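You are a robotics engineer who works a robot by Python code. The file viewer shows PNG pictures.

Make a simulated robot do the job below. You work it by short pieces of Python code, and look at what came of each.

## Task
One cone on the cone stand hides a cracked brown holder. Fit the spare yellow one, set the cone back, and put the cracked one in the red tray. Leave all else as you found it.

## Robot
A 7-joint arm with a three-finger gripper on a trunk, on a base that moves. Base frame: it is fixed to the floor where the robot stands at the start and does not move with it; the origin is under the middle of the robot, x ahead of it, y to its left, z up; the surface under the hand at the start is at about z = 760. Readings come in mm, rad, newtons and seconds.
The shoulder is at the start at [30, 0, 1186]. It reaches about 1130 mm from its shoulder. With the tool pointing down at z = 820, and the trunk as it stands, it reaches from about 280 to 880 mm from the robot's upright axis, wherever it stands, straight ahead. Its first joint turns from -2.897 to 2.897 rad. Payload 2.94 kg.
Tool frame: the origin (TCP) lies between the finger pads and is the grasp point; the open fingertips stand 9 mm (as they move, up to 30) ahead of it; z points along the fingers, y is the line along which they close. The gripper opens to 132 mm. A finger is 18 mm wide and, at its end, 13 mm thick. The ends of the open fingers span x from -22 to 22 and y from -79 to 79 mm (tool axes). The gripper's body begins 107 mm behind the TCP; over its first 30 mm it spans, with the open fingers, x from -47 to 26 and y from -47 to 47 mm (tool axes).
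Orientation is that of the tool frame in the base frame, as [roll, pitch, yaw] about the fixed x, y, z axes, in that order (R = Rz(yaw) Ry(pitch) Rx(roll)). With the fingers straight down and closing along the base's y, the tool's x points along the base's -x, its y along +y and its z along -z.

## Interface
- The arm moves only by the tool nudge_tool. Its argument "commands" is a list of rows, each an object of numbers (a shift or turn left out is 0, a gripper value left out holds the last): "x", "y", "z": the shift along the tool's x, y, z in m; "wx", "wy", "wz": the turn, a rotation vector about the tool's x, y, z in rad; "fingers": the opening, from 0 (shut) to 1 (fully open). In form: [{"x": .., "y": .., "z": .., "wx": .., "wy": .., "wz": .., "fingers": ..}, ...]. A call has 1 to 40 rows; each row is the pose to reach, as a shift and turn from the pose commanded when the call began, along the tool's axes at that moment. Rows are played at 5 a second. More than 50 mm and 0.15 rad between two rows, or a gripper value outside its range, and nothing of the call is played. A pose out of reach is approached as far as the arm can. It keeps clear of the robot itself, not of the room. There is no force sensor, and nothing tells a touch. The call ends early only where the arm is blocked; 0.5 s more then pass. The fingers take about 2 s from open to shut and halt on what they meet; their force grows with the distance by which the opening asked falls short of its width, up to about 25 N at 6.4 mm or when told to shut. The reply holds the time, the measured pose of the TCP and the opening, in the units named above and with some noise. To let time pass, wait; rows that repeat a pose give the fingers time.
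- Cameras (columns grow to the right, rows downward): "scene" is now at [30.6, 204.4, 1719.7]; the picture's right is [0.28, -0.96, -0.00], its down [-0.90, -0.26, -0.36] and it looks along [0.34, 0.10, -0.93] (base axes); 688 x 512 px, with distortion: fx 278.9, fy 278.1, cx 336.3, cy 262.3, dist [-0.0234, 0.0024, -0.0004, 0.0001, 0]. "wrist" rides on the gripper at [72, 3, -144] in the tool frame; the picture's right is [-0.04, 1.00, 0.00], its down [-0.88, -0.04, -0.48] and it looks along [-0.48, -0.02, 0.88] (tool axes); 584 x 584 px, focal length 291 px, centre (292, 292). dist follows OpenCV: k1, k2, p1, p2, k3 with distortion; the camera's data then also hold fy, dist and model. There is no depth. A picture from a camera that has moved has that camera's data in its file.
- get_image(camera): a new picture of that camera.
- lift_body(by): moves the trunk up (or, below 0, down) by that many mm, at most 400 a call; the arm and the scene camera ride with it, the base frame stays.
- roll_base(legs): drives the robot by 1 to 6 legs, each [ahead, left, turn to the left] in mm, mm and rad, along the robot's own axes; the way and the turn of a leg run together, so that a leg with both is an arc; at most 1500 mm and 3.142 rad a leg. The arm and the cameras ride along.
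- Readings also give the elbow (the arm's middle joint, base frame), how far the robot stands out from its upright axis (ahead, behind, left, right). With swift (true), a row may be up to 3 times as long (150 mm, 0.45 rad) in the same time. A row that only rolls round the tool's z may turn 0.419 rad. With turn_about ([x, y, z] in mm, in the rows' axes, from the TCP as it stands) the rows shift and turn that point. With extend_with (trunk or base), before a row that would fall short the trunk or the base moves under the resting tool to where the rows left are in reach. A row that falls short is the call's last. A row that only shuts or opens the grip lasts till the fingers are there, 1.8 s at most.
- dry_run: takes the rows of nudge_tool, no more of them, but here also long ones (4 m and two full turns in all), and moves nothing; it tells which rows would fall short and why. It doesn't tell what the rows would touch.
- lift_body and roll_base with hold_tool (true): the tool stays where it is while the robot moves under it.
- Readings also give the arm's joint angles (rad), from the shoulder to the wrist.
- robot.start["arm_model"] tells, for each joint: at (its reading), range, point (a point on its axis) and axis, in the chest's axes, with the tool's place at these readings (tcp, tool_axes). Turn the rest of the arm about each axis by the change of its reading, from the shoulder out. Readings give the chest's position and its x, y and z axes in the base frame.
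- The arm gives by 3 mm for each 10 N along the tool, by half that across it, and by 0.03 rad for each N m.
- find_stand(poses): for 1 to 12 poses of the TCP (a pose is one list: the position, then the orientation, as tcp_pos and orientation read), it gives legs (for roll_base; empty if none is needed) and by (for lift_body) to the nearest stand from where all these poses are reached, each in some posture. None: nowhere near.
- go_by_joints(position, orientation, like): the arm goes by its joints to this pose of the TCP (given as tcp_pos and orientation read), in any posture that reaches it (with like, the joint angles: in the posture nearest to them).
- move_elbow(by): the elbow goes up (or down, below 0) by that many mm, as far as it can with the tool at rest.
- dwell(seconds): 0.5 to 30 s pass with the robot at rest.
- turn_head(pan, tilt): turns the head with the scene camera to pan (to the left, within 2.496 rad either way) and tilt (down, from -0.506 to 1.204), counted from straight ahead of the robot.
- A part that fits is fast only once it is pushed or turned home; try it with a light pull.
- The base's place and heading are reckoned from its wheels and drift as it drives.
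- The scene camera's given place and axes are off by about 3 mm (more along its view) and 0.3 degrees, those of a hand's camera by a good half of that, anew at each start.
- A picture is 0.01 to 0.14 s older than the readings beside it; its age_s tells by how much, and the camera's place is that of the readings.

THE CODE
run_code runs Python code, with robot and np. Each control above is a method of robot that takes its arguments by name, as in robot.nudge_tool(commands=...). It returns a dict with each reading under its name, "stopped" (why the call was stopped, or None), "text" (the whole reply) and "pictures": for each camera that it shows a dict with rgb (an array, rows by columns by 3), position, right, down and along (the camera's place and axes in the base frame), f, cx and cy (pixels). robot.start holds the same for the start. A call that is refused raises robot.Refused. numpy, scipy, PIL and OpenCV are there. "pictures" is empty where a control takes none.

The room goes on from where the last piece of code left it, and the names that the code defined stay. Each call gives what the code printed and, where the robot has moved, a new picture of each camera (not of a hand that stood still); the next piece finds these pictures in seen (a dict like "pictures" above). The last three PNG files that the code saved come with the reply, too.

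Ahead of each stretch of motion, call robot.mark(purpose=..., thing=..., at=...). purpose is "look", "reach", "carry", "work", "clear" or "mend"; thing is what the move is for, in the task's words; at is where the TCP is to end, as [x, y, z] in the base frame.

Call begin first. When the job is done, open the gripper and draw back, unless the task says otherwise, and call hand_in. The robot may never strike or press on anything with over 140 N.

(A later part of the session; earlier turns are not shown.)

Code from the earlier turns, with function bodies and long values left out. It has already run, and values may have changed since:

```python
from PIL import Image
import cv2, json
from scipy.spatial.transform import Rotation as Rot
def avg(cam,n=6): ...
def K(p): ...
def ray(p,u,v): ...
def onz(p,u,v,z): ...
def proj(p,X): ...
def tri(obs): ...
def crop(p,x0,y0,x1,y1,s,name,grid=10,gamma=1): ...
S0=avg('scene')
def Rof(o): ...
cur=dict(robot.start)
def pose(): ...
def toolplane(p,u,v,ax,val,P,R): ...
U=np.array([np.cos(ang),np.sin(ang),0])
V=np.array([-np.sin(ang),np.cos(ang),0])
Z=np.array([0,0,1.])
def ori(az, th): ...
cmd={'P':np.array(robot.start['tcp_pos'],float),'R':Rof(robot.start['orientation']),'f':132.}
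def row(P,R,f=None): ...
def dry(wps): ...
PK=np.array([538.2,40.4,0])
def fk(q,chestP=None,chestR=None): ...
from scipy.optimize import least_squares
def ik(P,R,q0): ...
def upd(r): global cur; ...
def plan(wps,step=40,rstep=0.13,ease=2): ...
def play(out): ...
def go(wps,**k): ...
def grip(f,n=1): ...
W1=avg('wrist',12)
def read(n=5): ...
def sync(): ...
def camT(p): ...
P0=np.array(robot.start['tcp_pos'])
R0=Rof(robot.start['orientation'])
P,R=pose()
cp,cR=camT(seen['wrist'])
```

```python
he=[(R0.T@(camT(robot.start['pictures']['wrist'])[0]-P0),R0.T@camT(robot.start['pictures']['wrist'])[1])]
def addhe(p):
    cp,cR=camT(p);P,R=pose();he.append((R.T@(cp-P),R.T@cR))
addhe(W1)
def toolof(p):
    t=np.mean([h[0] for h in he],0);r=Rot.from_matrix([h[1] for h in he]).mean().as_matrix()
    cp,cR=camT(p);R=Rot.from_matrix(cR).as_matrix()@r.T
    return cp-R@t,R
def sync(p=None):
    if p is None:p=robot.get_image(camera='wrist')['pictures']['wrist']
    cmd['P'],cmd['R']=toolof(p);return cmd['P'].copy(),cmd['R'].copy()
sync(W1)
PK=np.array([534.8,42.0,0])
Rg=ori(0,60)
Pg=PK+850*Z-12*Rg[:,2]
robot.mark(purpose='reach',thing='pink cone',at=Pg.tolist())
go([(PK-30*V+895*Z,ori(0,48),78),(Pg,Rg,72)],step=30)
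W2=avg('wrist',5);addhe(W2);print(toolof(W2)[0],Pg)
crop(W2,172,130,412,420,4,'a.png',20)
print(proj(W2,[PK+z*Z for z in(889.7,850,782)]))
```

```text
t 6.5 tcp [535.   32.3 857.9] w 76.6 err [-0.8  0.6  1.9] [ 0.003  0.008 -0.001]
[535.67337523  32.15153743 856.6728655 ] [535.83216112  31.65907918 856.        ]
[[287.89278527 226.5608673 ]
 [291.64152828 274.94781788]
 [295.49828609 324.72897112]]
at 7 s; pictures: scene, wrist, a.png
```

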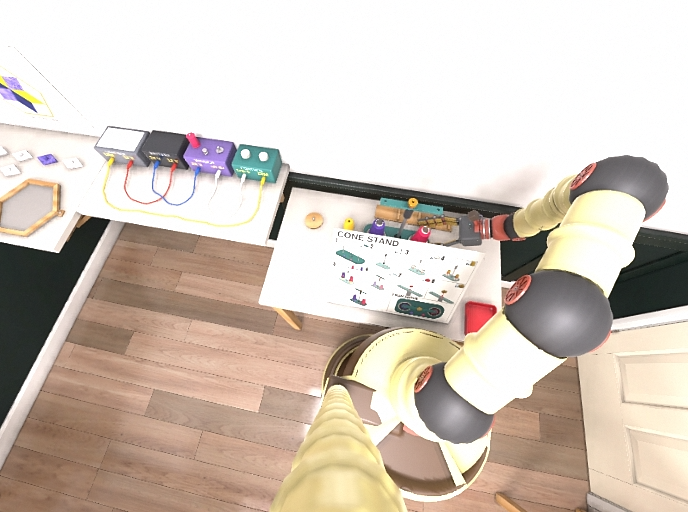

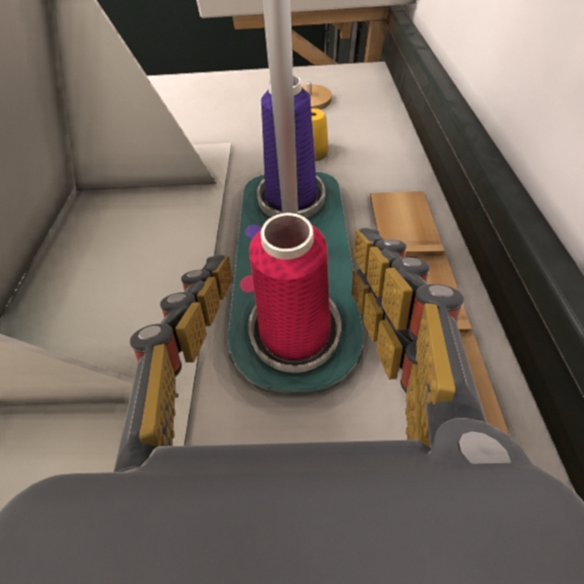

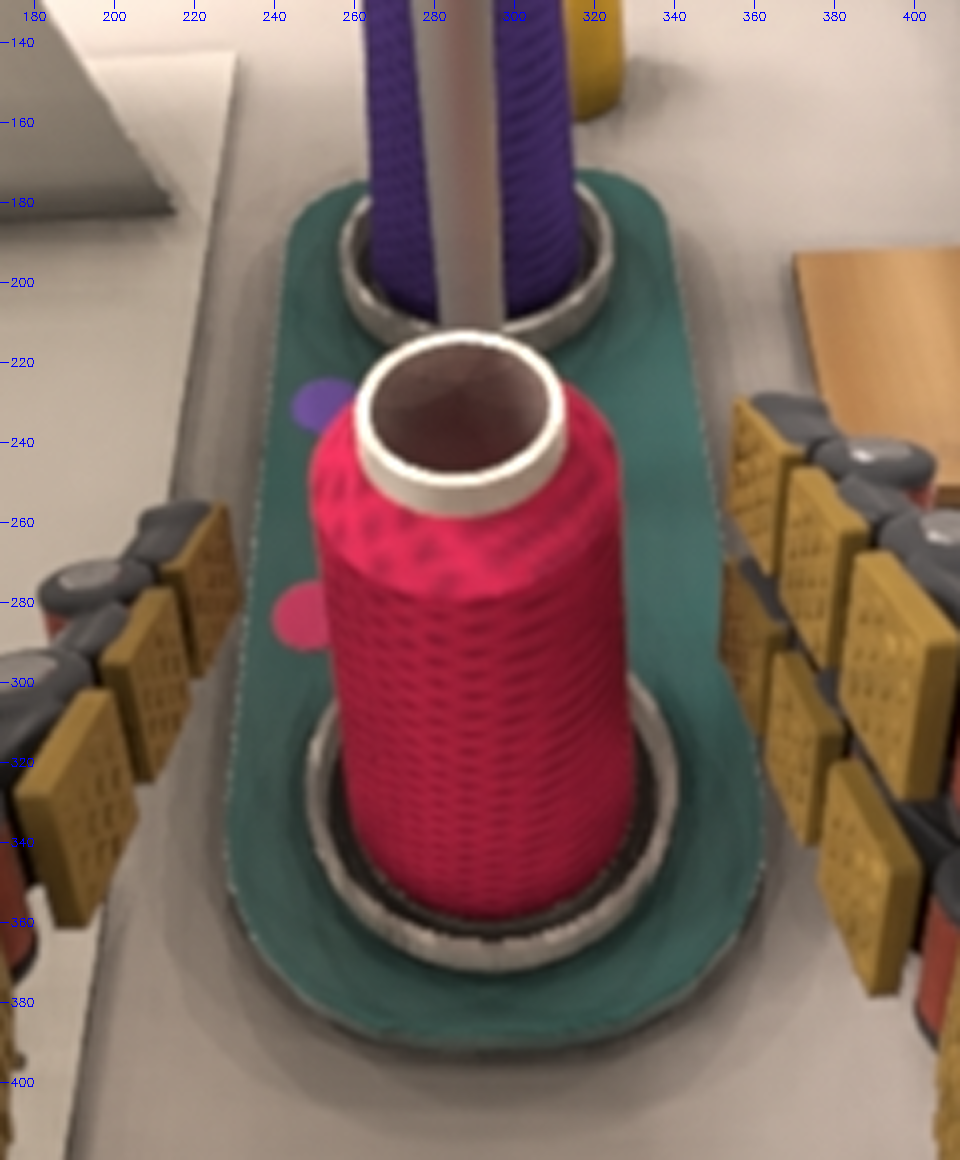

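```python
from scipy.ndimage import map_coordinates, gaussian_filter
def circ(c,r,n=90,a0=0,a1=360):
    t=np.radians(np.linspace(a0,a1,n));return np.array(c)+r*(np.outer(np.cos(t),U)+np.outer(np.sin(t),V))
def overlay(p,circles,box,s,name,pts=()):
    x0,y0,x1,y1=box
    im=cv2.resize(p['rgb'][y0:y1,x0:x1],None,fx=s,fy=s,interpolation=cv2.INTER_CUBIC).copy()
    for c in circles:
        for u,v in proj(p,c): cv2.circle(im,(int((u-x0+.5)*s),int((v-y0+.5)*s)),1,(0,255,0),-1)
    for u,v in (proj(p,pts) if len(pts) else []): cv2.drawMarker(im,(int((u-x0+.5)*s),int((v-y0+.5)*s)),(0,255,255),0,10,1)
    Image.fromarray(im).save(name)
def ridgefit(obs,x0,chan=2,sig=1.0):
    ims=[gaussian_filter(p['rgb'][:,:,chan].astype(float),sig) for p,_,_ in obs]
    def f(x):
        t=0
        for (p,a0,a1),im in zip(obs,ims):
            uv=proj(p,circ(x[:3],x[3],90,a0,a1));t-=map_coordinates(im,[uv[:,1],uv[:,0]],order=3).mean()
        return t
    from scipy.optimize import minimize
    x0=np.array(x0,float)
    s=minimize(f,x0,method='Nelder-Mead',options=dict(initial_simplex=np.vstack([x0,x0+np.eye(4)*.8]),xatol=.02,fatol=.01));return s.x,s.fun
X,e=tri([(W1,290.2,243.7),(W2,286.6,231.0)]);print(X,e)
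top,_=ridgefit([(W1,0,360),(W2,0,360)],[*X,12]);print(top,_)
X,e=tri([(W1,292.3,262),(W2,294.5,324)]);print(X,e)
cup,_=ridgefit([(W1,170,370),(W2,170,370)],[*X,35]);print(cup,_)
overlay(W2,[circ(top[:3],top[3]),circ(cup[:3],cup[3])],(220,190,380,400),5,'a.png')
overlay(W1,[circ(top[:3],top[3]),circ(cup[:3],cup[3])],(240,200,345,310),8,'b.png')
P,R=toolof(W2)
for z in (830,850,870):
    c=top[:3]+(cup[:3]-top[:3])*(top[2]-z)/(top[2]-cup[2]);print(z,c,R.T@(c-P))
print('pin',[ (z,onz(W1,291.2,252.3,z).round(1)) for z in (830,840,850,860)])
```

```text
[533.9125721   42.39355965 886.2622904 ] [0.0, 0.0]
[533.74033805  42.58519213 886.0442527   11.82659203] -380.90744735743687
[533.99260784  41.42925915 784.39801908] [0.1, 0.1]
[533.70987744  42.26956922 784.13973409  34.79022238] -194.76567436821404
830 [533.72358568  42.41160954 830.        ] [-17.99854188  -0.75066147  22.27109137]
850 [533.72956395  42.47355437 850.        ] [-0.6054273  -0.87232388 12.39847083]
870 [533.73554221  42.5354992  870.        ] [16.78768728 -0.99398629  2.52585028]
pin [(830, array([533.3,  44.8, 830. ])), (840, array([533.6,  43.3, 840. ])), (850, array([534. ,  41.7, 850. ])), (860, array([534.3,  40.1, 860. ]))]
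at 7 s; pictures: a.png, b.png
```

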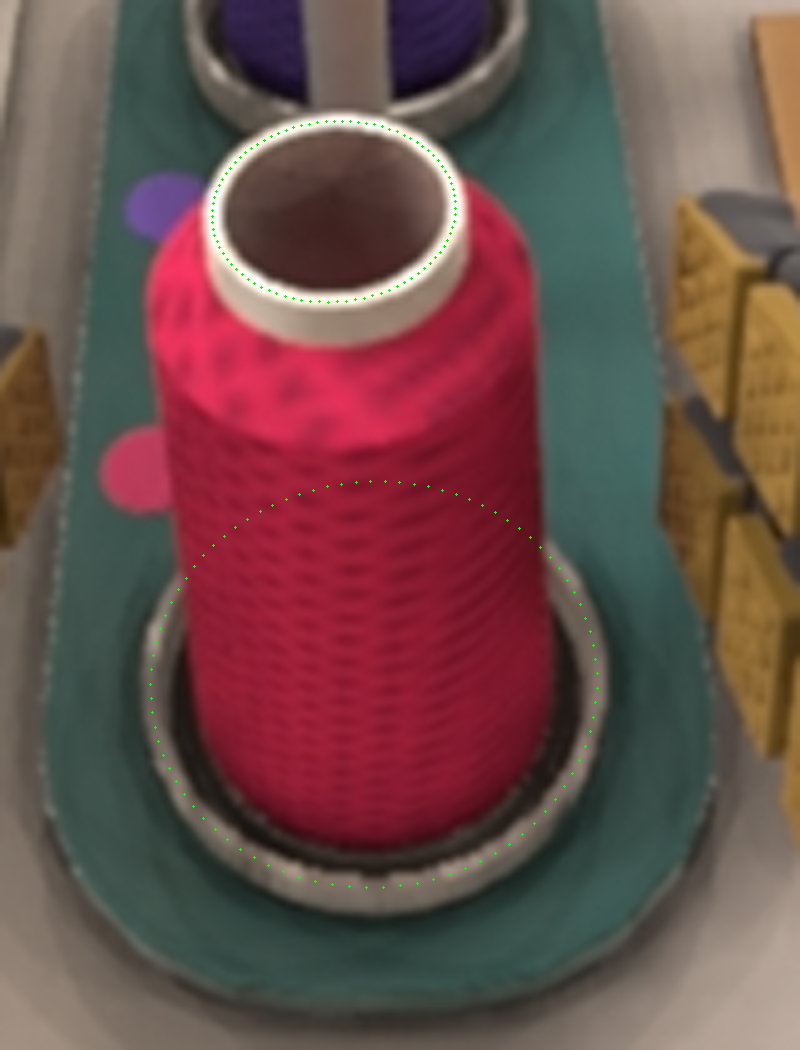

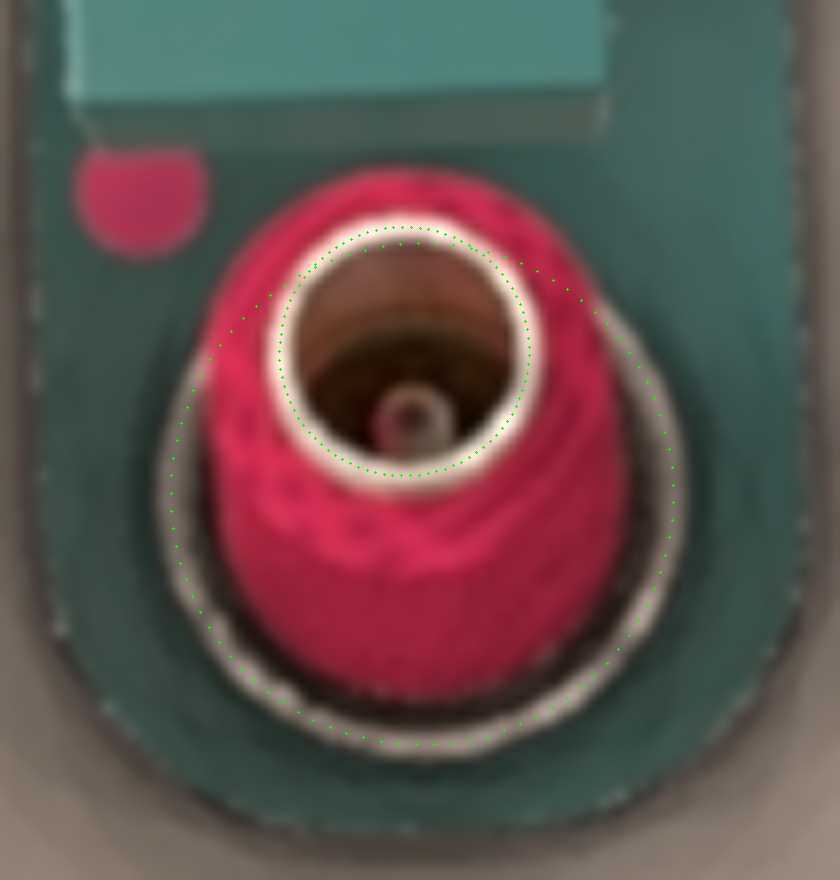

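```python
PK=np.array([533.7,42.4,0])
P,R=sync(W2)
Pgk=P+R@np.array([0,-0.8,0]);Rgk=R.copy()
play([(Pgk,Rgk,72),(Pgk,Rgk,34),(Pgk,Rgk,34)])
W3=avg('wrist',3);addhe(W3)
crop(W3,200,170,390,400,4,'a.png',20)
t3,_=ridgefit([(W3,0,360)],top);print(toolof(W3)[0],proj(W3,top[:3]),proj(W3,t3[:3]))
if 38<cur['width']<54:
    robot.mark(purpose='work',thing='pink cone',at=(Pgk+50*Z).tolist())
    go([(Pgk+50*Z,Rgk)],step=16)
    W4=avg('wrist',4);addhe(W4)
    crop(W4,200,170,390,440,4,'b.png',20)
```

```text
t 8.5 tcp [534.5  32.  857.8] w 45.6 err [-0.4 -0.1  1.1] [ 0.     0.002 -0.002]
[535.08145969  31.82482962 856.82678846] [[287.03993074 230.2078838 ]] [[286.49114061 230.37095777]]
t 10.0 tcp [535.6  32.6 907.8] w 45.6 err [0.7 0.5 1.1] [-0.001  0.001 -0.001]
at 10 s; pictures: scene, wrist, a.png, b.png
```

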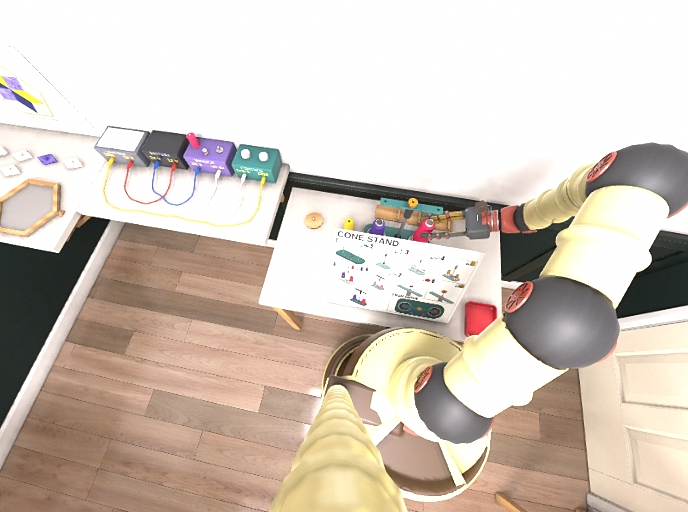

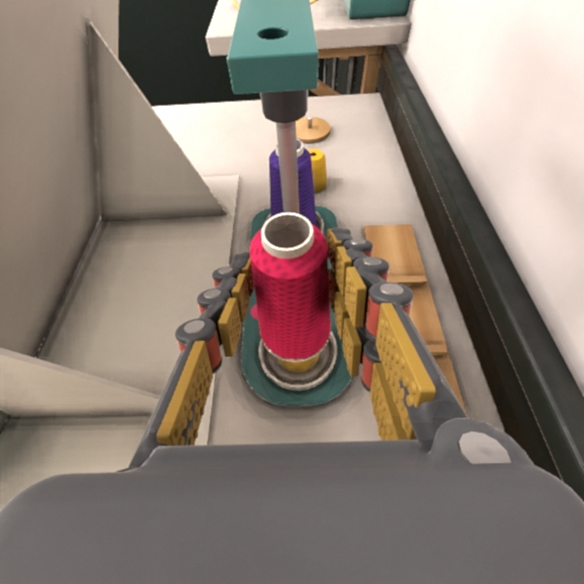

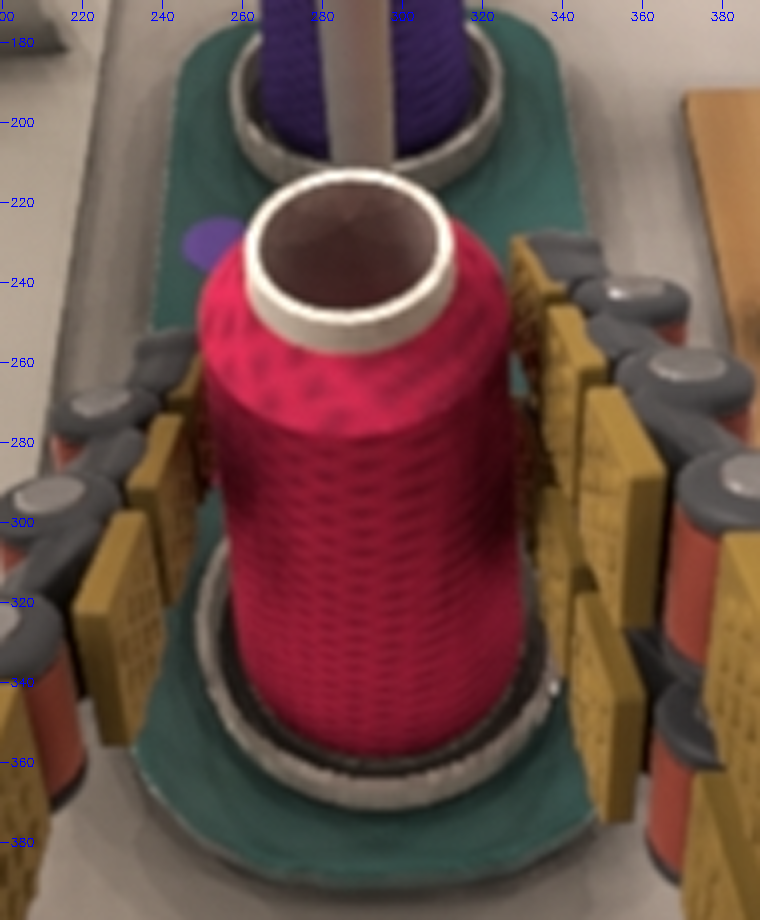

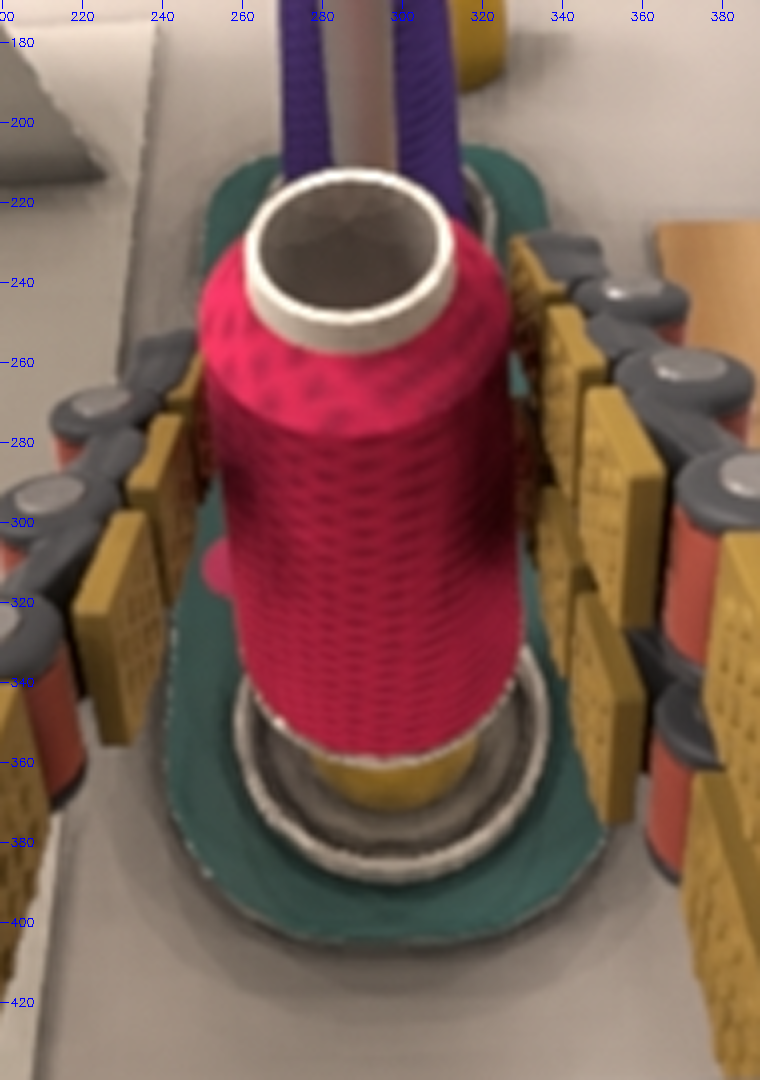

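```python
crop(W4,190,0,430,220,5,'a.png',10)
crop(W2,240,50,360,230,6,'b.png',10)
crop(S0,225,130,345,260,8,'c.png',10,gamma=2.5)
```

```text
at 10 s; pictures: a.png, b.png, c.png
```

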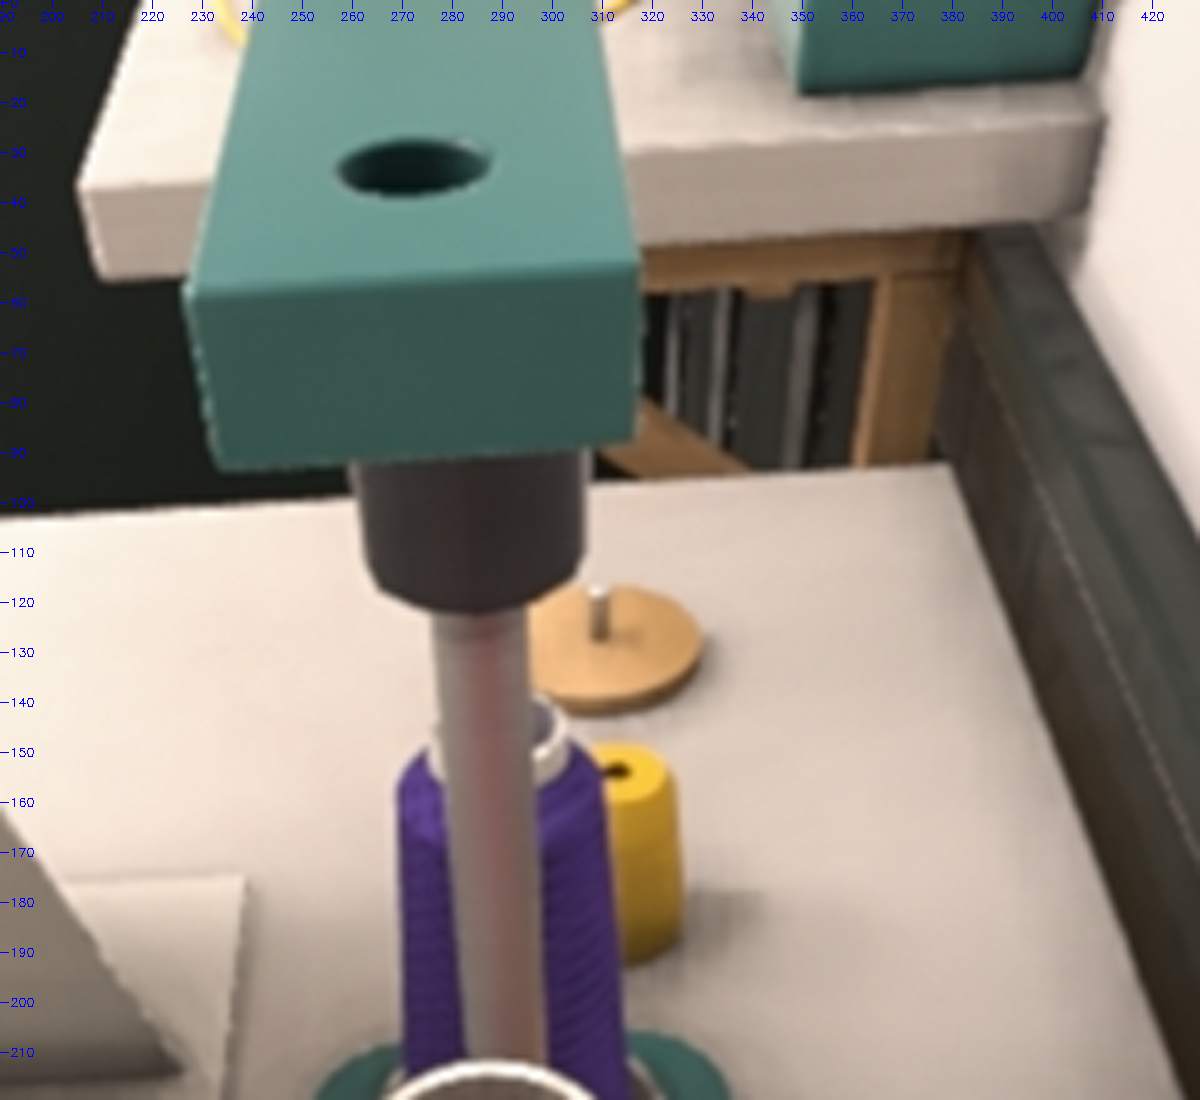

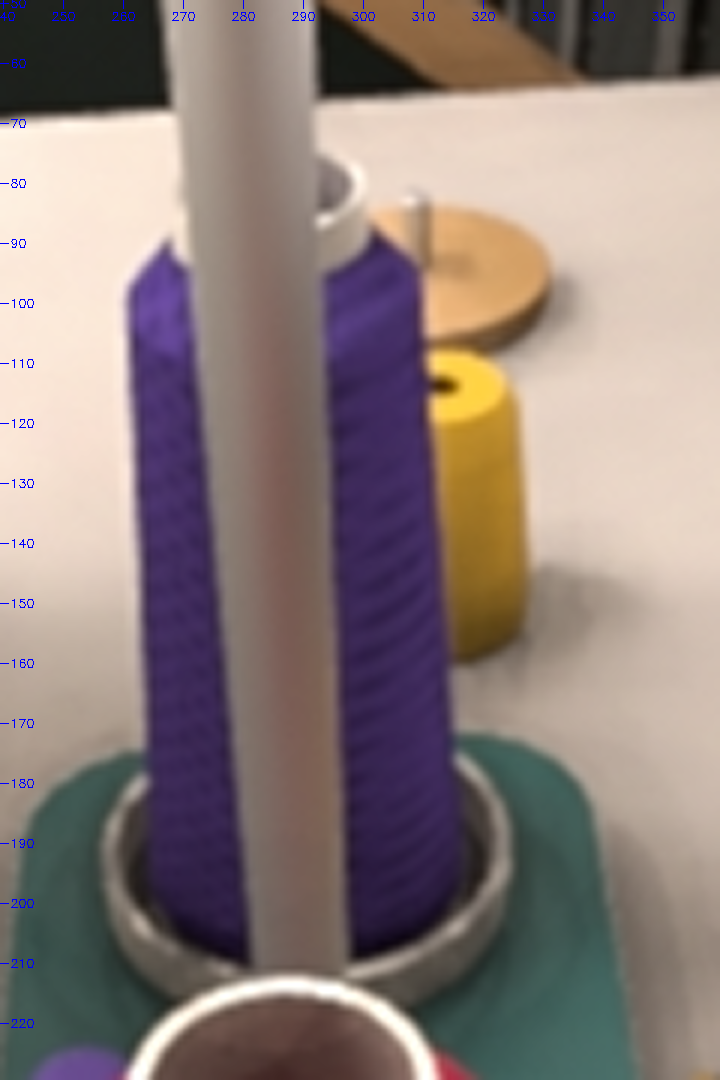

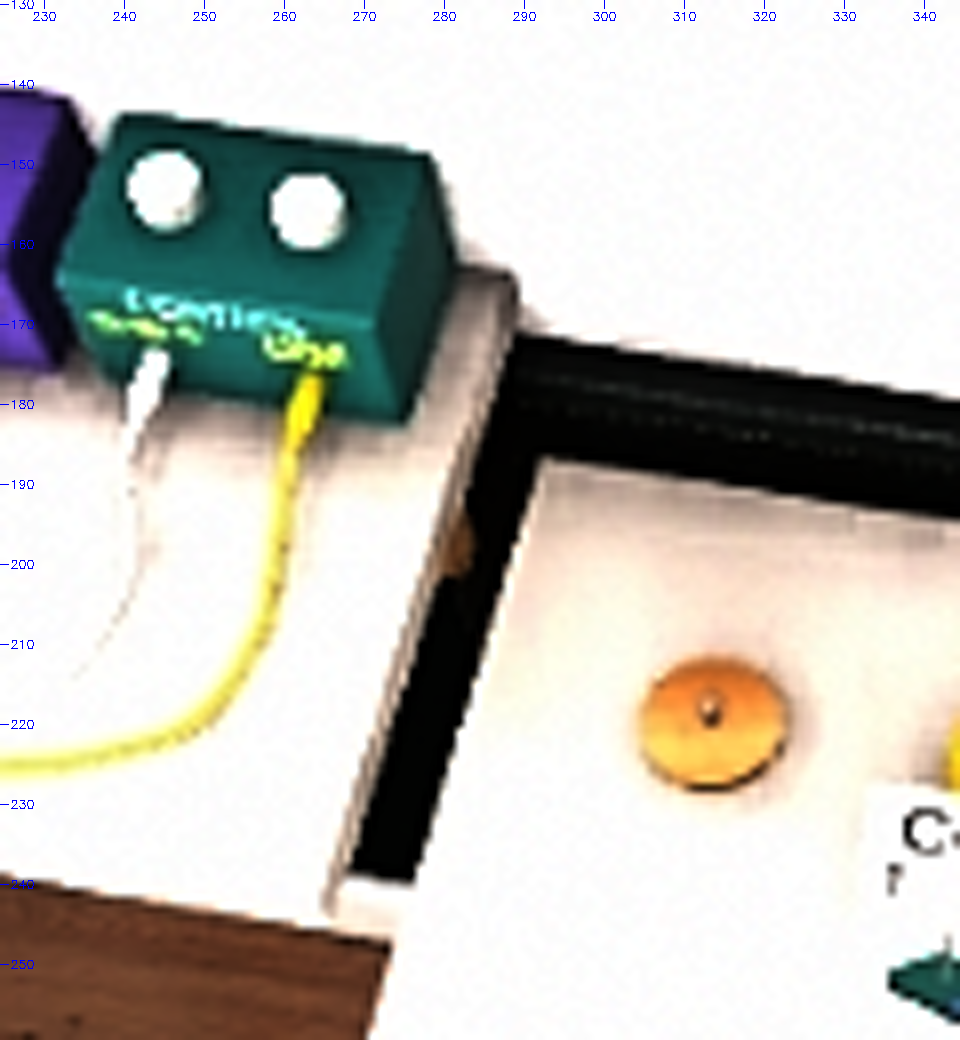

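```python
for n,o in dict(shelfFront=[(S0,264.5,242.5),(W4,205,37)],shelfBack=[(S0,287.5,163.5),(W4,410,23)],boxFront=[(S0,275,182.3),(W4,349.5,18)],boxBack=[(S0,281.5,162.5),(W4,406,15)],
  tableBL=[(S0,291.8,186.7),(W4,379,92.5)],spare=[(W1,313.2,8.3),(W2,313,113.6),(W4,312.6,153.7)],spareS=[(S0,348.5,220.5),(W1,313.2,8.3),(W2,313,113.6),(W4,312.6,153.7)],
  discpin=[(S0,313.2,218),(W2,308.7,82.5),(W4,309,118)],barhole=[(W1,280.5,168.7),(W4,272,33)],barTL=[(W1,247.5,212),(W4,226.5,58)],barBL=[(W1,251,218.5),(W4,233.5,93.5)],barBR=[(W1,314,216.5),(W4,316,87.5)],
  boardbase=[(W1,219,29),(W4,238.5,174.5),(W2,230.5,142.5)],gusset=[(W1,212,97),(W4,226,214),(W2,215.5,182)],
  pu=[(S0,378.8,221.4),(W2,284.5,81),(W4,289.5,145)]).items():
    X,e=tri(o);print(n,X.round(1),e,'uv',round(X@U,1),round(X@V,1))
print('PK',PK@U,PK@V)
print('boxtop',[onz(S0,271,169.5,z).round() for z in (940,960,980)])
c2,_=ridgefit([(W2,150,260),(W2,285,390)],[519,197,784,34.8]);print(c2,onz(W2,290.5,193.3,784.1))
print('boardTL',[onz(S0,333,227,z).round() for z in (1000,1025,1050)])
```

```text
shelfFront [348.1 551.6 859.2] [2.0, 2.0] uv 401.2 514.3
shelfBack [688.  591.6 857.3] [1.5, 1.5] uv 743.3 520.4
boxFront [588.4 603.9 862.9] [1.7, 1.7] uv 645.5 542.5
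boxBack [683.  613.6 861.6] [1.4, 1.4] uv 740.6 542.7
tableBL [655.8 578.1 759. ] [0.8, 0.8] uv 710.0 510.1
spare [537.7 305.8 807.4] [0.7, 0.1, 0.8] uv 565.4 250.9
spareS [538.2 305.2 808.2] [1.6, 0.2, 0.5, 1.3] uv 565.8 250.3
discpin [526.5 441.4 783.4] [0.5, 0.3, 0.7] uv 567.7 386.9
barhole [ 533.6   42.7 1012.5] [0.1, 0.1] uv 535.2 -10.5
barTL [ 524.    28.  1012.4] [0.0, 0.0] uv 524.2 -24.1
barBL [ 523.9   28.1 1004.6] [0.0, 0.0] uv 524.1 -24.1
barBR [ 545.8   30.1 1004.9] [0.1, 0.1] uv 546.1 -24.3
boardbase [425.3 319.9 763.4] [0.7, 0.7, 0.2] uv 454.9 276.0
gusset [423.  235.4 764. ] [0.9, 0.8, 0.1] uv 444.3 192.3
pu [519.5 196.9 886.9] [1.4, 0.8, 0.7] uv 536.5 144.4
PK 535.2723150774369 -10.816594271824146
boxtop [array([587., 601., 940.]), array([572., 591., 960.]), array([558., 581., 980.])]
[518.43025769 197.65869375 784.66708338  35.07104403] [518.87986417 193.04752523 784.1       ]
boardTL [array([ 399.,  322., 1000.]), array([ 387.,  318., 1025.]), array([ 374.,  314., 1050.])]
at 10 s; pictures: none, as the robot has not moved
```

```python
def T(u,v,z): return u*U+v*V+z*Z
def uvz(X): X=np.asarray(X);return np.stack([X@U,X@V,X[...,2]],-1)
print('rack',[uvz(onz(W1,*p,768)).round() for p in((364,117),(416,117),(365,372))],'stand',[uvz(onz(W1,*p,772)).round() for p in((315,89),(340,200),(243,200),(290,303))])
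print('tray',[uvz(onz(S0,*p,778)).round() for p in((465.5,301),(496.5,304.5),(496.5,340),(464,336))], 'boardR',uvz(onz(S0,485.5,252,1025)).round())
def dbox(X,lo,hi):
    d=np.maximum(np.array(lo)-X,X-np.array(hi));return np.linalg.norm(np.maximum(d,0),axis=-1)+np.minimum(d.max(-1),0)
def dcyl(X,u,v,r,z0,z1):
    d=np.stack([np.hypot(X[:,0]-u,X[:,1]-v)-r,np.maximum(z0-X[:,2],X[:,2]-z1)],1);return np.linalg.norm(np.maximum(d,0),axis=-1)+np.minimum(d.max(-1),0)
def dboard(X):
    a=np.array([417-262,1025-760.]);L=np.linalg.norm(a);a/=L
    s=(X[:,0]-262)*a[0]+(X[:,2]-760)*a[1];n=(X[:,0]-262)*a[1]-(X[:,2]-760)*a[0]
    return dbox(np.stack([s,X[:,1],n],1),[0,-146,-3],[L+3,280,6])
OB=dict(table=lambda X:dbox(X,[212,-330,700],[710,510,760]),wall=lambda X:743-X[:,0],rail=lambda X:dbox(X,[718,-900,0],[800,900,830]),
 shelf=lambda X:dbox(X,[400,512,820],[743,1400,860]),box=lambda X:dbox(X,[640,540,860],[743,1200,965]),cable=lambda X:dbox(X,[560,565,860],[645,620,905]),
 board=dboard,gus1=lambda X:dbox(X,[300,188,760],[444,198,830]),gus1b=lambda X:dbox(X,[350,188,830],[425,198,960]),gus2=lambda X:dbox(X,[300,-65,760],[444,-53,960]),
 bar=lambda X:dbox(X,[524,-25,1004],[547,160,1013]),knob=lambda X:dcyl(X,535.4,67,15,970,1040),pole=lambda X:dcyl(X,535.4,67,7,770,1000),
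 cupP=lambda X:dcyl(X,535.5,145.2,37,760,784.5),rack=lambda X:dbox(X,[620,-145,760],[690,150,785]),disc=lambda X:dcyl(X,567.7,387,34,760,784),
 pink=lambda X:dcyl(X,535.3,-10.8,24,776,887),purple=lambda X:dcyl(X,535.5,145.2,24,776,887),spare=lambda X:dcyl(X,565.5,250.6,18,760,808))
def handpts(f):
    pts=[];tip=9+21*min(1,(132-f)/90)
    for z in np.linspace(tip,-60,8):
        for s,xs in((1,(-22,0,22)),(-1,(-10,10))):
            for x in xs:
                for y in (f/2,f/2+(13 if z>0 else 22)):pts.append((x,s*y,z,0))
    for z in(-107,-122,-137,-165):
        for x in(-47,-10,26 if z>-140 else 47):
            for y in(-47,0,47):pts.append((x,y,z,0))
    pts+=[(72,3,-150,30),(50,0,-160,30),(0,0,-200,50),(0,0,-235,50),(0,0,-268,58)]
    return np.array(pts,float)
def check(out,skip=(),extra=None,held=None):
    q=np.array(cur['joint angles']);best={};ob={**OB,**(extra or {})};qs=[]
    for i,(P,R,f) in enumerate(out):
        h=handpts(max(f,30))
        if held is not None:h=np.vstack([h,held])
        X=P+h[:,:3]@R.T;rad=h[:,3]
        q,e=ik(P,R,q);qs.append(q);pt=fk(q)[2]
        if e>2:print('ik',i,e)
        fa=[(pt[5]*(1-t)+pt[3]*t,55+25*t) for t in np.linspace(0,1,8)]+[(pt[3]*(1-t)+pt[2]*t,90) for t in (.5,1)]
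        X=uvz(np.vstack([X,[a for a,_ in fa]]));rad=np.r_[rad,[b for _,b in fa]]
        for n,fn in ob.items():
            if n in skip:continue
            d=fn(X)-rad;j=d.argmin()
            if n not in best or d[j]<best[n][0]:best[n]=(round(float(d[j])),i,'arm' if j>=len(h) else h[j,:3].round().tolist())
    print(len(out),'rows;',{n:b for n,b in sorted(best.items(),key=lambda t:t[1][0]) if b[0]<60});print('q end',q.round(2),'max dq',np.abs(np.diff(qs,axis=0)).max(0).round(2) if len(qs)>1 else '')
PUa=T(535.5,145.2,0);Rp=ori(180,60);Pp=PUa+850*Z-12*Rp[:,2]
cross=[(Pgk-55*V+35*Z,ori(0,57),72),(T(537,-105,985),ori(8,42)),(T(540,-70,1080),ori(45,20)),(T(540,67,1110),ori(90,8)),(T(540,205,1080),ori(135,20)),(T(537,240,985),ori(172,42)),(Pp+45*V+30*Z,Rp,72)]
save=dict(cmd);cmd.update(P=Pgk,R=Rgk,f=72)
out=plan(cross,step=46,rstep=.14);check(out)
cmd.update(save)
```

```text
rack [array([625., 158., 768.]), array([685., 155., 768.]), array([ 615., -139.,  768.])] stand [array([568., 191., 772.]), array([592.,  59., 772.]), array([480.,  64., 772.]), array([531., -57., 772.])]
tray [array([ 346., -197.,  778.]), array([ 352., -303.,  778.]), array([ 231., -301.,  778.]), array([ 225., -194.,  778.])] boardR [ 416. -144. 1025.]
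31 rows; {'pink': (12, 0, [22.0, 36.0, 23.0]), 'purple': (21, 30, [22.0, 36.0, 23.0]), 'gus2': (33, 0, [-10.0, -58.0, -13.0]), 'bar': (37, 5, [22.0, 36.0, 23.0]), 'knob': (43, 17, [-10.0, -49.0, 23.0]), 'gus1': (50, 30, [-22.0, 49.0, 23.0]), 'gus1b': (53, 30, [22.0, 58.0, -1.0]), 'board': (54, 25, [22.0, 58.0, -1.0])}
q end [-0.81  0.9   0.41  1.24 -0.72  1.47 -0.43] max dq [0.07 0.1  0.04 0.04 0.11 0.04 0.08]
at 10 s; pictures: none, as the robot has not moved
```

```python
robot.mark(purpose='carry',thing='pink cone',at=Pgk.tolist())
go([(Pgk-0.7*Z,Rgk)],step=14)
W5=avg('wrist',3);addhe(W5)
print(toolof(W5)[0]-toolof(W3)[0], np.abs(W5['rgb'][205:360,255:335].astype(int)-W3['rgb'][205:360,255:335]).mean())
robot.mark(purpose='clear',thing='pink cone',at=(Pgk-55*V+35*Z).tolist())
grip(72)
W6=avg('wrist',3);addhe(W6)
t6,_=ridgefit([(W6,0,360)],top);print(proj(W6,top[:3]),proj(W6,t6[:3]))
overlay(W6,[circ(top[:3],top[3]),circ(cup[:3],cup[3])],(200,190,400,400),4,'a.png')
```

```text
t 11.6 tcp [534.   32.1 856.1] w 45.6 err [-0.9  0.   0.1] [ 0.001 -0.    -0.003]
[-1.19361993  1.26529069  2.80836961] 2.0473387096774194
t 12.6 tcp [533.8  32.3 856.6] w 71.5 err [-1.1  0.2  0.6] [ 0.001  0.002 -0.003]
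[[289.80704298 237.18224765]] [[286.99693693 231.19355781]]
at 13 s; pictures: scene, wrist, a.png
```

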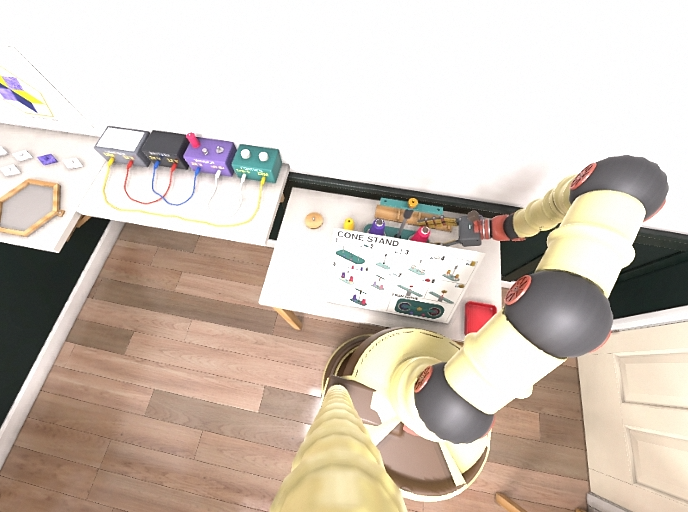

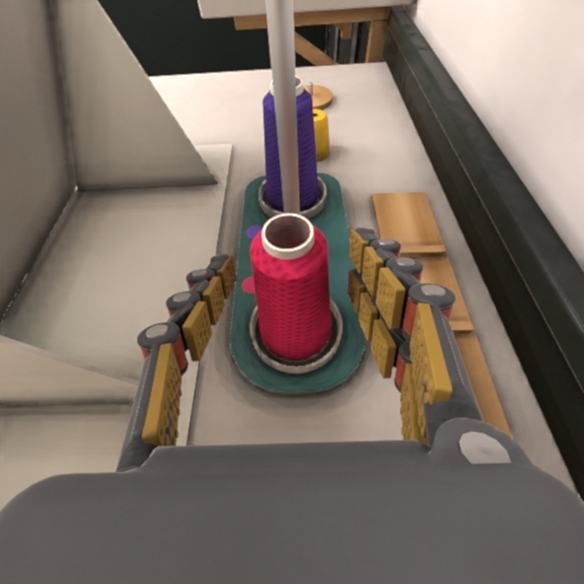

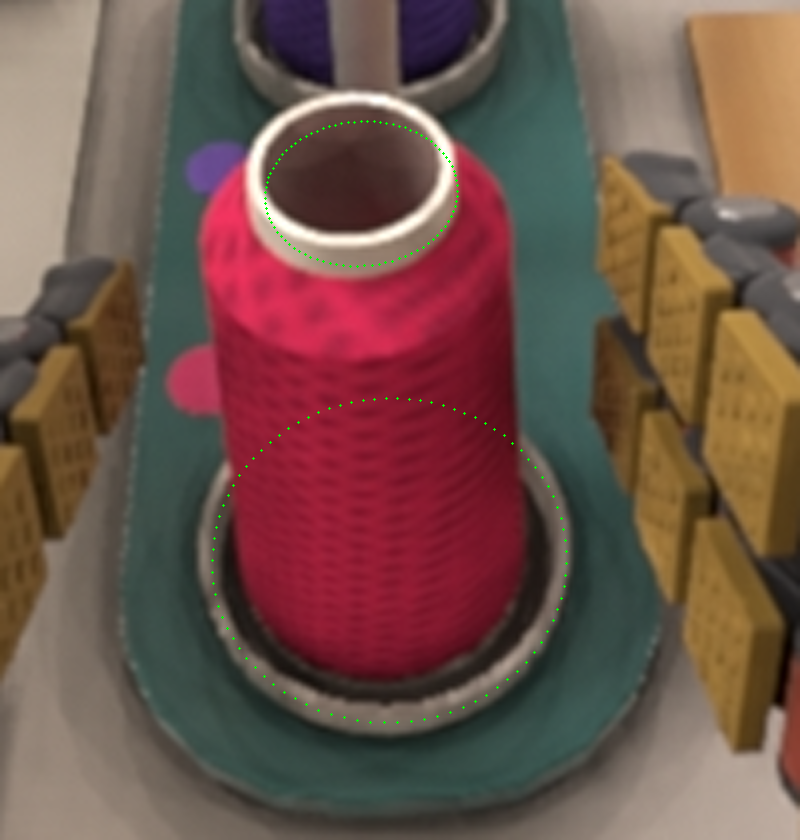

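```python
for n,p in dict(W2=W2,W3=W3,W4=W4,W5=W5,W6=W6,seen=seen['wrist'],new=robot.get_image(camera='wrist')['pictures']['wrist']).items():
    print(n,np.round(p['position'],1),np.round(p['right'],4),np.round(p['along'],4),toolof(p)[0].round(1),p['age_s'])
for h in he:print(h[0].round(1),Rot.from_matrix(he[0][1].T@h[1]).as_rotvec().round(4))
for i in range(5):
    p=robot.get_image(camera='wrist')['pictures']['wrist'];print(p['position'],p['along'])
print(cur['text'])
```

```text
W2 [548.7 -56.  990.1] [ 0.9961  0.0768 -0.0436] [-0.0775  0.5226 -0.8491] [535.7  32.  855.9] 0.03
W3 [548.5 -56.4 989.9] [ 0.996  0.077 -0.045] [-0.0787  0.5227 -0.8489] [535.3  31.6 855.7] 0.025
W4 [ 547.6  -55.6 1041.8] [ 0.9961  0.076  -0.0456] [-0.0786  0.5208 -0.85  ] [534.4  32.1 907.4] 0.054
W5 [547.3 -55.3 992.6] [ 0.996   0.0762 -0.0454] [-0.0787  0.5237 -0.8482] [534.1  32.8 858.5] 0.05
W6 [547.3 -55.1 993. ] [ 0.996   0.0762 -0.0466] [-0.0797  0.524  -0.8479] [534.   33.1 859. ] 0.047
seen [547.3 -55.1 993. ] [ 0.996   0.0762 -0.0466] [-0.0797  0.524  -0.8479] [534.   33.1 859. ] 0.047
new [547.3 -55.1 993. ] [ 0.996   0.0762 -0.0466] [-0.0797  0.524  -0.8479] [534.   33.1 859. ] 0.047
[  72.6    3.4 -143.4] [ 0. -0. -0.]
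[  71.9    2.9 -144. ] [-0.0005  0.0012  0.0005]
[  70.5    3.9 -143.1] [ 0.0004  0.0019 -0.0006]
[  70.5    4.3 -143.1] [-0.0005 -0.     -0.0021]
[  72.1    2.3 -143.8] [-0.0016  0.0002  0.0003]
[  74.8    4.  -144.4] [ 0.0007 -0.0019 -0.0006]
[  74.9    4.  -144.2] [ 0.0002 -0.0014 -0.0014]
[547.3 -55.1 993. ] [-0.0797  0.524  -0.8479]
[547.3 -55.1 993. ] [-0.0797  0.524  -0.8479]
[547.3 -55.1 993. ] [-0.0797  0.524  -0.8479]
[547.3 -55.1 993. ] [-0.0797  0.524  -0.8479]
[547.3 -55.1 993. ] [-0.0797  0.524  -0.8479]
clock: 12.6
tcp_pos: [533.8, 32.3, 856.6]
orientation: [-3.125, -1.053, 1.652]
width: 71.5
joint angles: [0.361, 0.737, 0.581, 1.471, 0.969, 1.232, 0.339]
elbow: [382.8, -132.0, 1367.2]
joints allow a turn about the tool's z of: [2.618, -3.491]
trunk travel left (down, up): [-249.0, 291.0]
robot x, y, heading: [-1.4, -2.0, 0.004]
stands out: [615.0, 270.0, 290.0, 270.0]
chest position: [7.3, -0.4, 1184.8]
chest axes: [[1.0, 0.0, -0.0053], [0.0, 1.0, 0.0005], [0.0053, -0.0005, 1.0]]
head pan, tilt: [0.281, 1.201]
at 13 s; pictures: none, as the robot has not moved
```

```python
HEt=np.array([72.3,3.3,-143.8]);HEr=Rot.from_matrix([h[1] for h in he]).mean().as_matrix()
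LOG=[]
def snap(n=4):
    p=avg('wrist',n);Pm,Rm=pose();cp,cR=camT(p);Rc=Rot.from_matrix(cR).as_matrix()@HEr.T;Pc=cp-Rc@HEt
    P=.3*cmd['P']+.45*Pm+.25*Pc;R=Rot.from_matrix([cmd['R'],Rm,Rc]).mean([.1,.45,.45]).as_matrix()
    p['given']=(cp,cR);p['P']=P;p['R']=R;p['cmdP']=cmd['P'].copy();p['cmdR']=cmd['R'].copy()
    C=R@HEr;p['position']=P+R@HEt;p['right'],p['down'],p['along']=C.T
    print('snap uvz',uvz(P).round(1),'meas-cmd',uvz(Pm-cmd['P']).round(1),'cam-cmd',uvz(Pc-cmd['P']).round(1));LOG.append(p);return p
go(cross[:1],step=40,ease=2) if False else None
out=plan(cross,step=46,rstep=.14)
k=3
robot.mark(purpose='reach',thing='purple cone',at=Pp.tolist())
play(out)
W7=snap()
overlay(W7,[circ(T(535.5,145.2,886),11.8),circ(T(535.5,145.2,784.2),34.8),circ(T(565.5,250.6,808),12)],(150,130,400,450),3,'a.png')
```

```text
t 19.9 tcp [514.7 253.3 886.8] w 71.5 err [1.8 0.5 0.8] [-0.004 -0.004 -0.007]
snap uvz [536.9 200.8 886.2] meas-cmd [1.8 0.3 0.8] cam-cmd [ 2.5  0.3 -0.8]
at 20 s; pictures: scene, wrist, a.png
```

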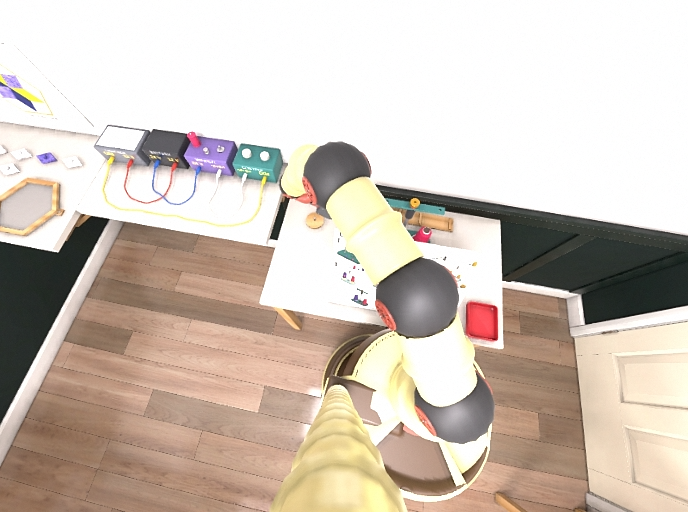

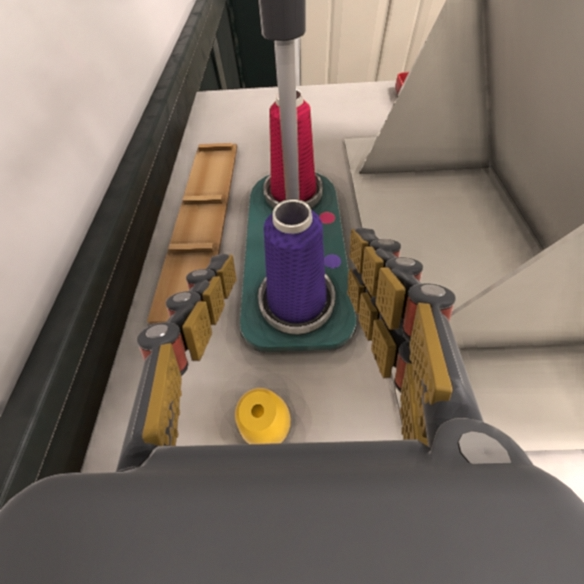

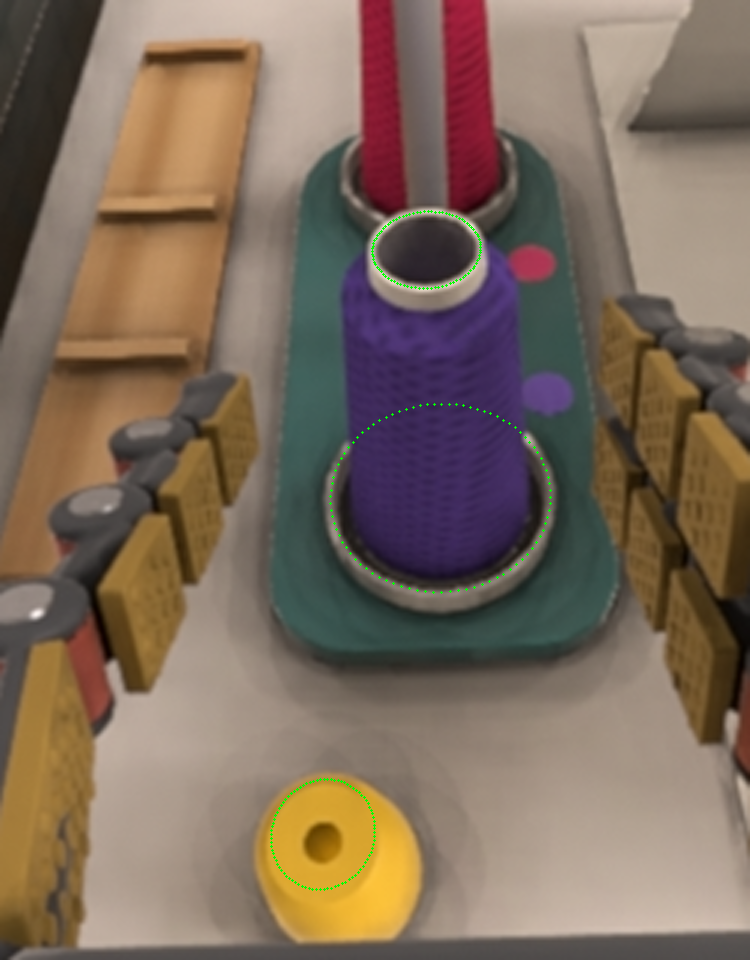

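```python
crop(W7,225,375,305,450,12,'a.png',5)
crop(W4,250,310,345,400,10,'b.png',5)
def fitcirc(obs,x0,free):
    # obs: list of (picture, pixel points); x = u,v,z,r
    x0=np.array(x0,float)
    def f(y):
        x=x0.copy();x[free]=y;res=[]
        for p,pts in obs:
            for u,v in pts:
                X=uvz(onz(p,u,v,x[2]));res.append(np.hypot(X[0]-x[0],X[1]-x[1])-x[3])
        return res
    s=least_squares(f,x0[free]);x=x0.copy();x[free]=s.x;return x.round(2),np.abs(s.fun).max().round(2)
PARK=T(648,218,0);Rk=ori(186,60)
ex=dict(parked=lambda X:dcyl(X,648,218,25,760,871))
save=dict(cmd);cmd.update(P=Pp,R=Rp,f=45)
Pk=PARK+834*Z-12*Rk[:,2]
out=plan([(Pp+92*Z,Rp),(Pp+94*Z+55*V+20*U,ori(182,60)),(Pk+60*Z,Rk),(Pk,Rk,72)]);check(out,skip=('purple',))
for c in (T(535.5,145.2,812),T(565.5,252,796),T(485,305,796)):
    Rh=ori(180,50);check([(c-16*Rh[:,2]+h*Z,Rh,58) for h in (0,45,90)],skip=('purple',),extra=ex)
cmd.update(save)
```

```text
10 rows; {'rail': (14, 9, [-10.0, -58.0, -1.0]), 'spare': (17, 9, [-22.0, 58.0, -1.0]), 'box': (25, 9, [0.0, 0.0, -268.0]), 'bar': (27, 2, [22.0, 22.0, -34.0]), 'wall': (38, 9, [10.0, -58.0, -1.0]), 'knob': (45, 2, [22.0, 22.0, 29.0]), 'table': (49, 9, [-22.0, 36.0, 23.0]), 'pole': (50, 2, [22.0, 22.0, 29.0])}
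q end [-0.76  1.19  0.28  0.91 -0.83  1.52 -0.63] max dq [0.04 0.11 0.04 0.11 0.03 0.04 0.06]
3 rows; {'cupP': (4, 0, [-22.0, 29.0, 26.0]), 'table': (29, 0, [-22.0, 29.0, 26.0]), 'bar': (36, 1, [72.0, 3.0, -150.0]), 'parked': (37, 0, [-10.0, -51.0, -60.0]), 'board': (40, 0, 'arm'), 'gus1': (41, 0, [-22.0, 51.0, -23.0]), 'rack': (44, 0, [-10.0, -42.0, 26.0]), 'spare': (48, 0, [-47.0, -47.0, -107.0]), 'pole': (56, 0, [22.0, 29.0, 26.0])}
q end [-0.72  0.68  0.48  1.41 -0.71  1.26 -0.48] max dq [0.   0.08 0.02 0.05 0.01 0.04 0.04]
3 rows; {'spare': (11, 0, [-10.0, -29.0, 26.0]), 'table': (13, 0, [-22.0, 29.0, 26.0]), 'parked': (20, 0, [10.0, -42.0, 26.0]), 'box': (45, 0, [0.0, 0.0, -268.0]), 'cupP': (53, 0, [22.0, 29.0, 26.0]), 'disc': (55, 0, [-47.0, 0.0, -107.0])}
q end [-0.82  0.91  0.36  1.14 -0.62  1.43 -0.54] max dq [0.   0.08 0.01 0.05 0.   0.03 0.02]
3 rows; {'table': (13, 0, [-22.0, 29.0, 26.0]), 'shelf': (36, 0, [0.0, 0.0, -200.0]), 'disc': (37, 0, [-10.0, -51.0, -23.0]), 'spare': (38, 0, [10.0, -42.0, 26.0]), 'cable': (55, 0, [0.0, 0.0, -268.0])}
q end [-0.95  0.86  0.39  1.2  -0.53  1.44 -0.44] max dq [0.   0.08 0.01 0.05 0.   0.04 0.02]
at 20 s; pictures: a.png, b.png
```

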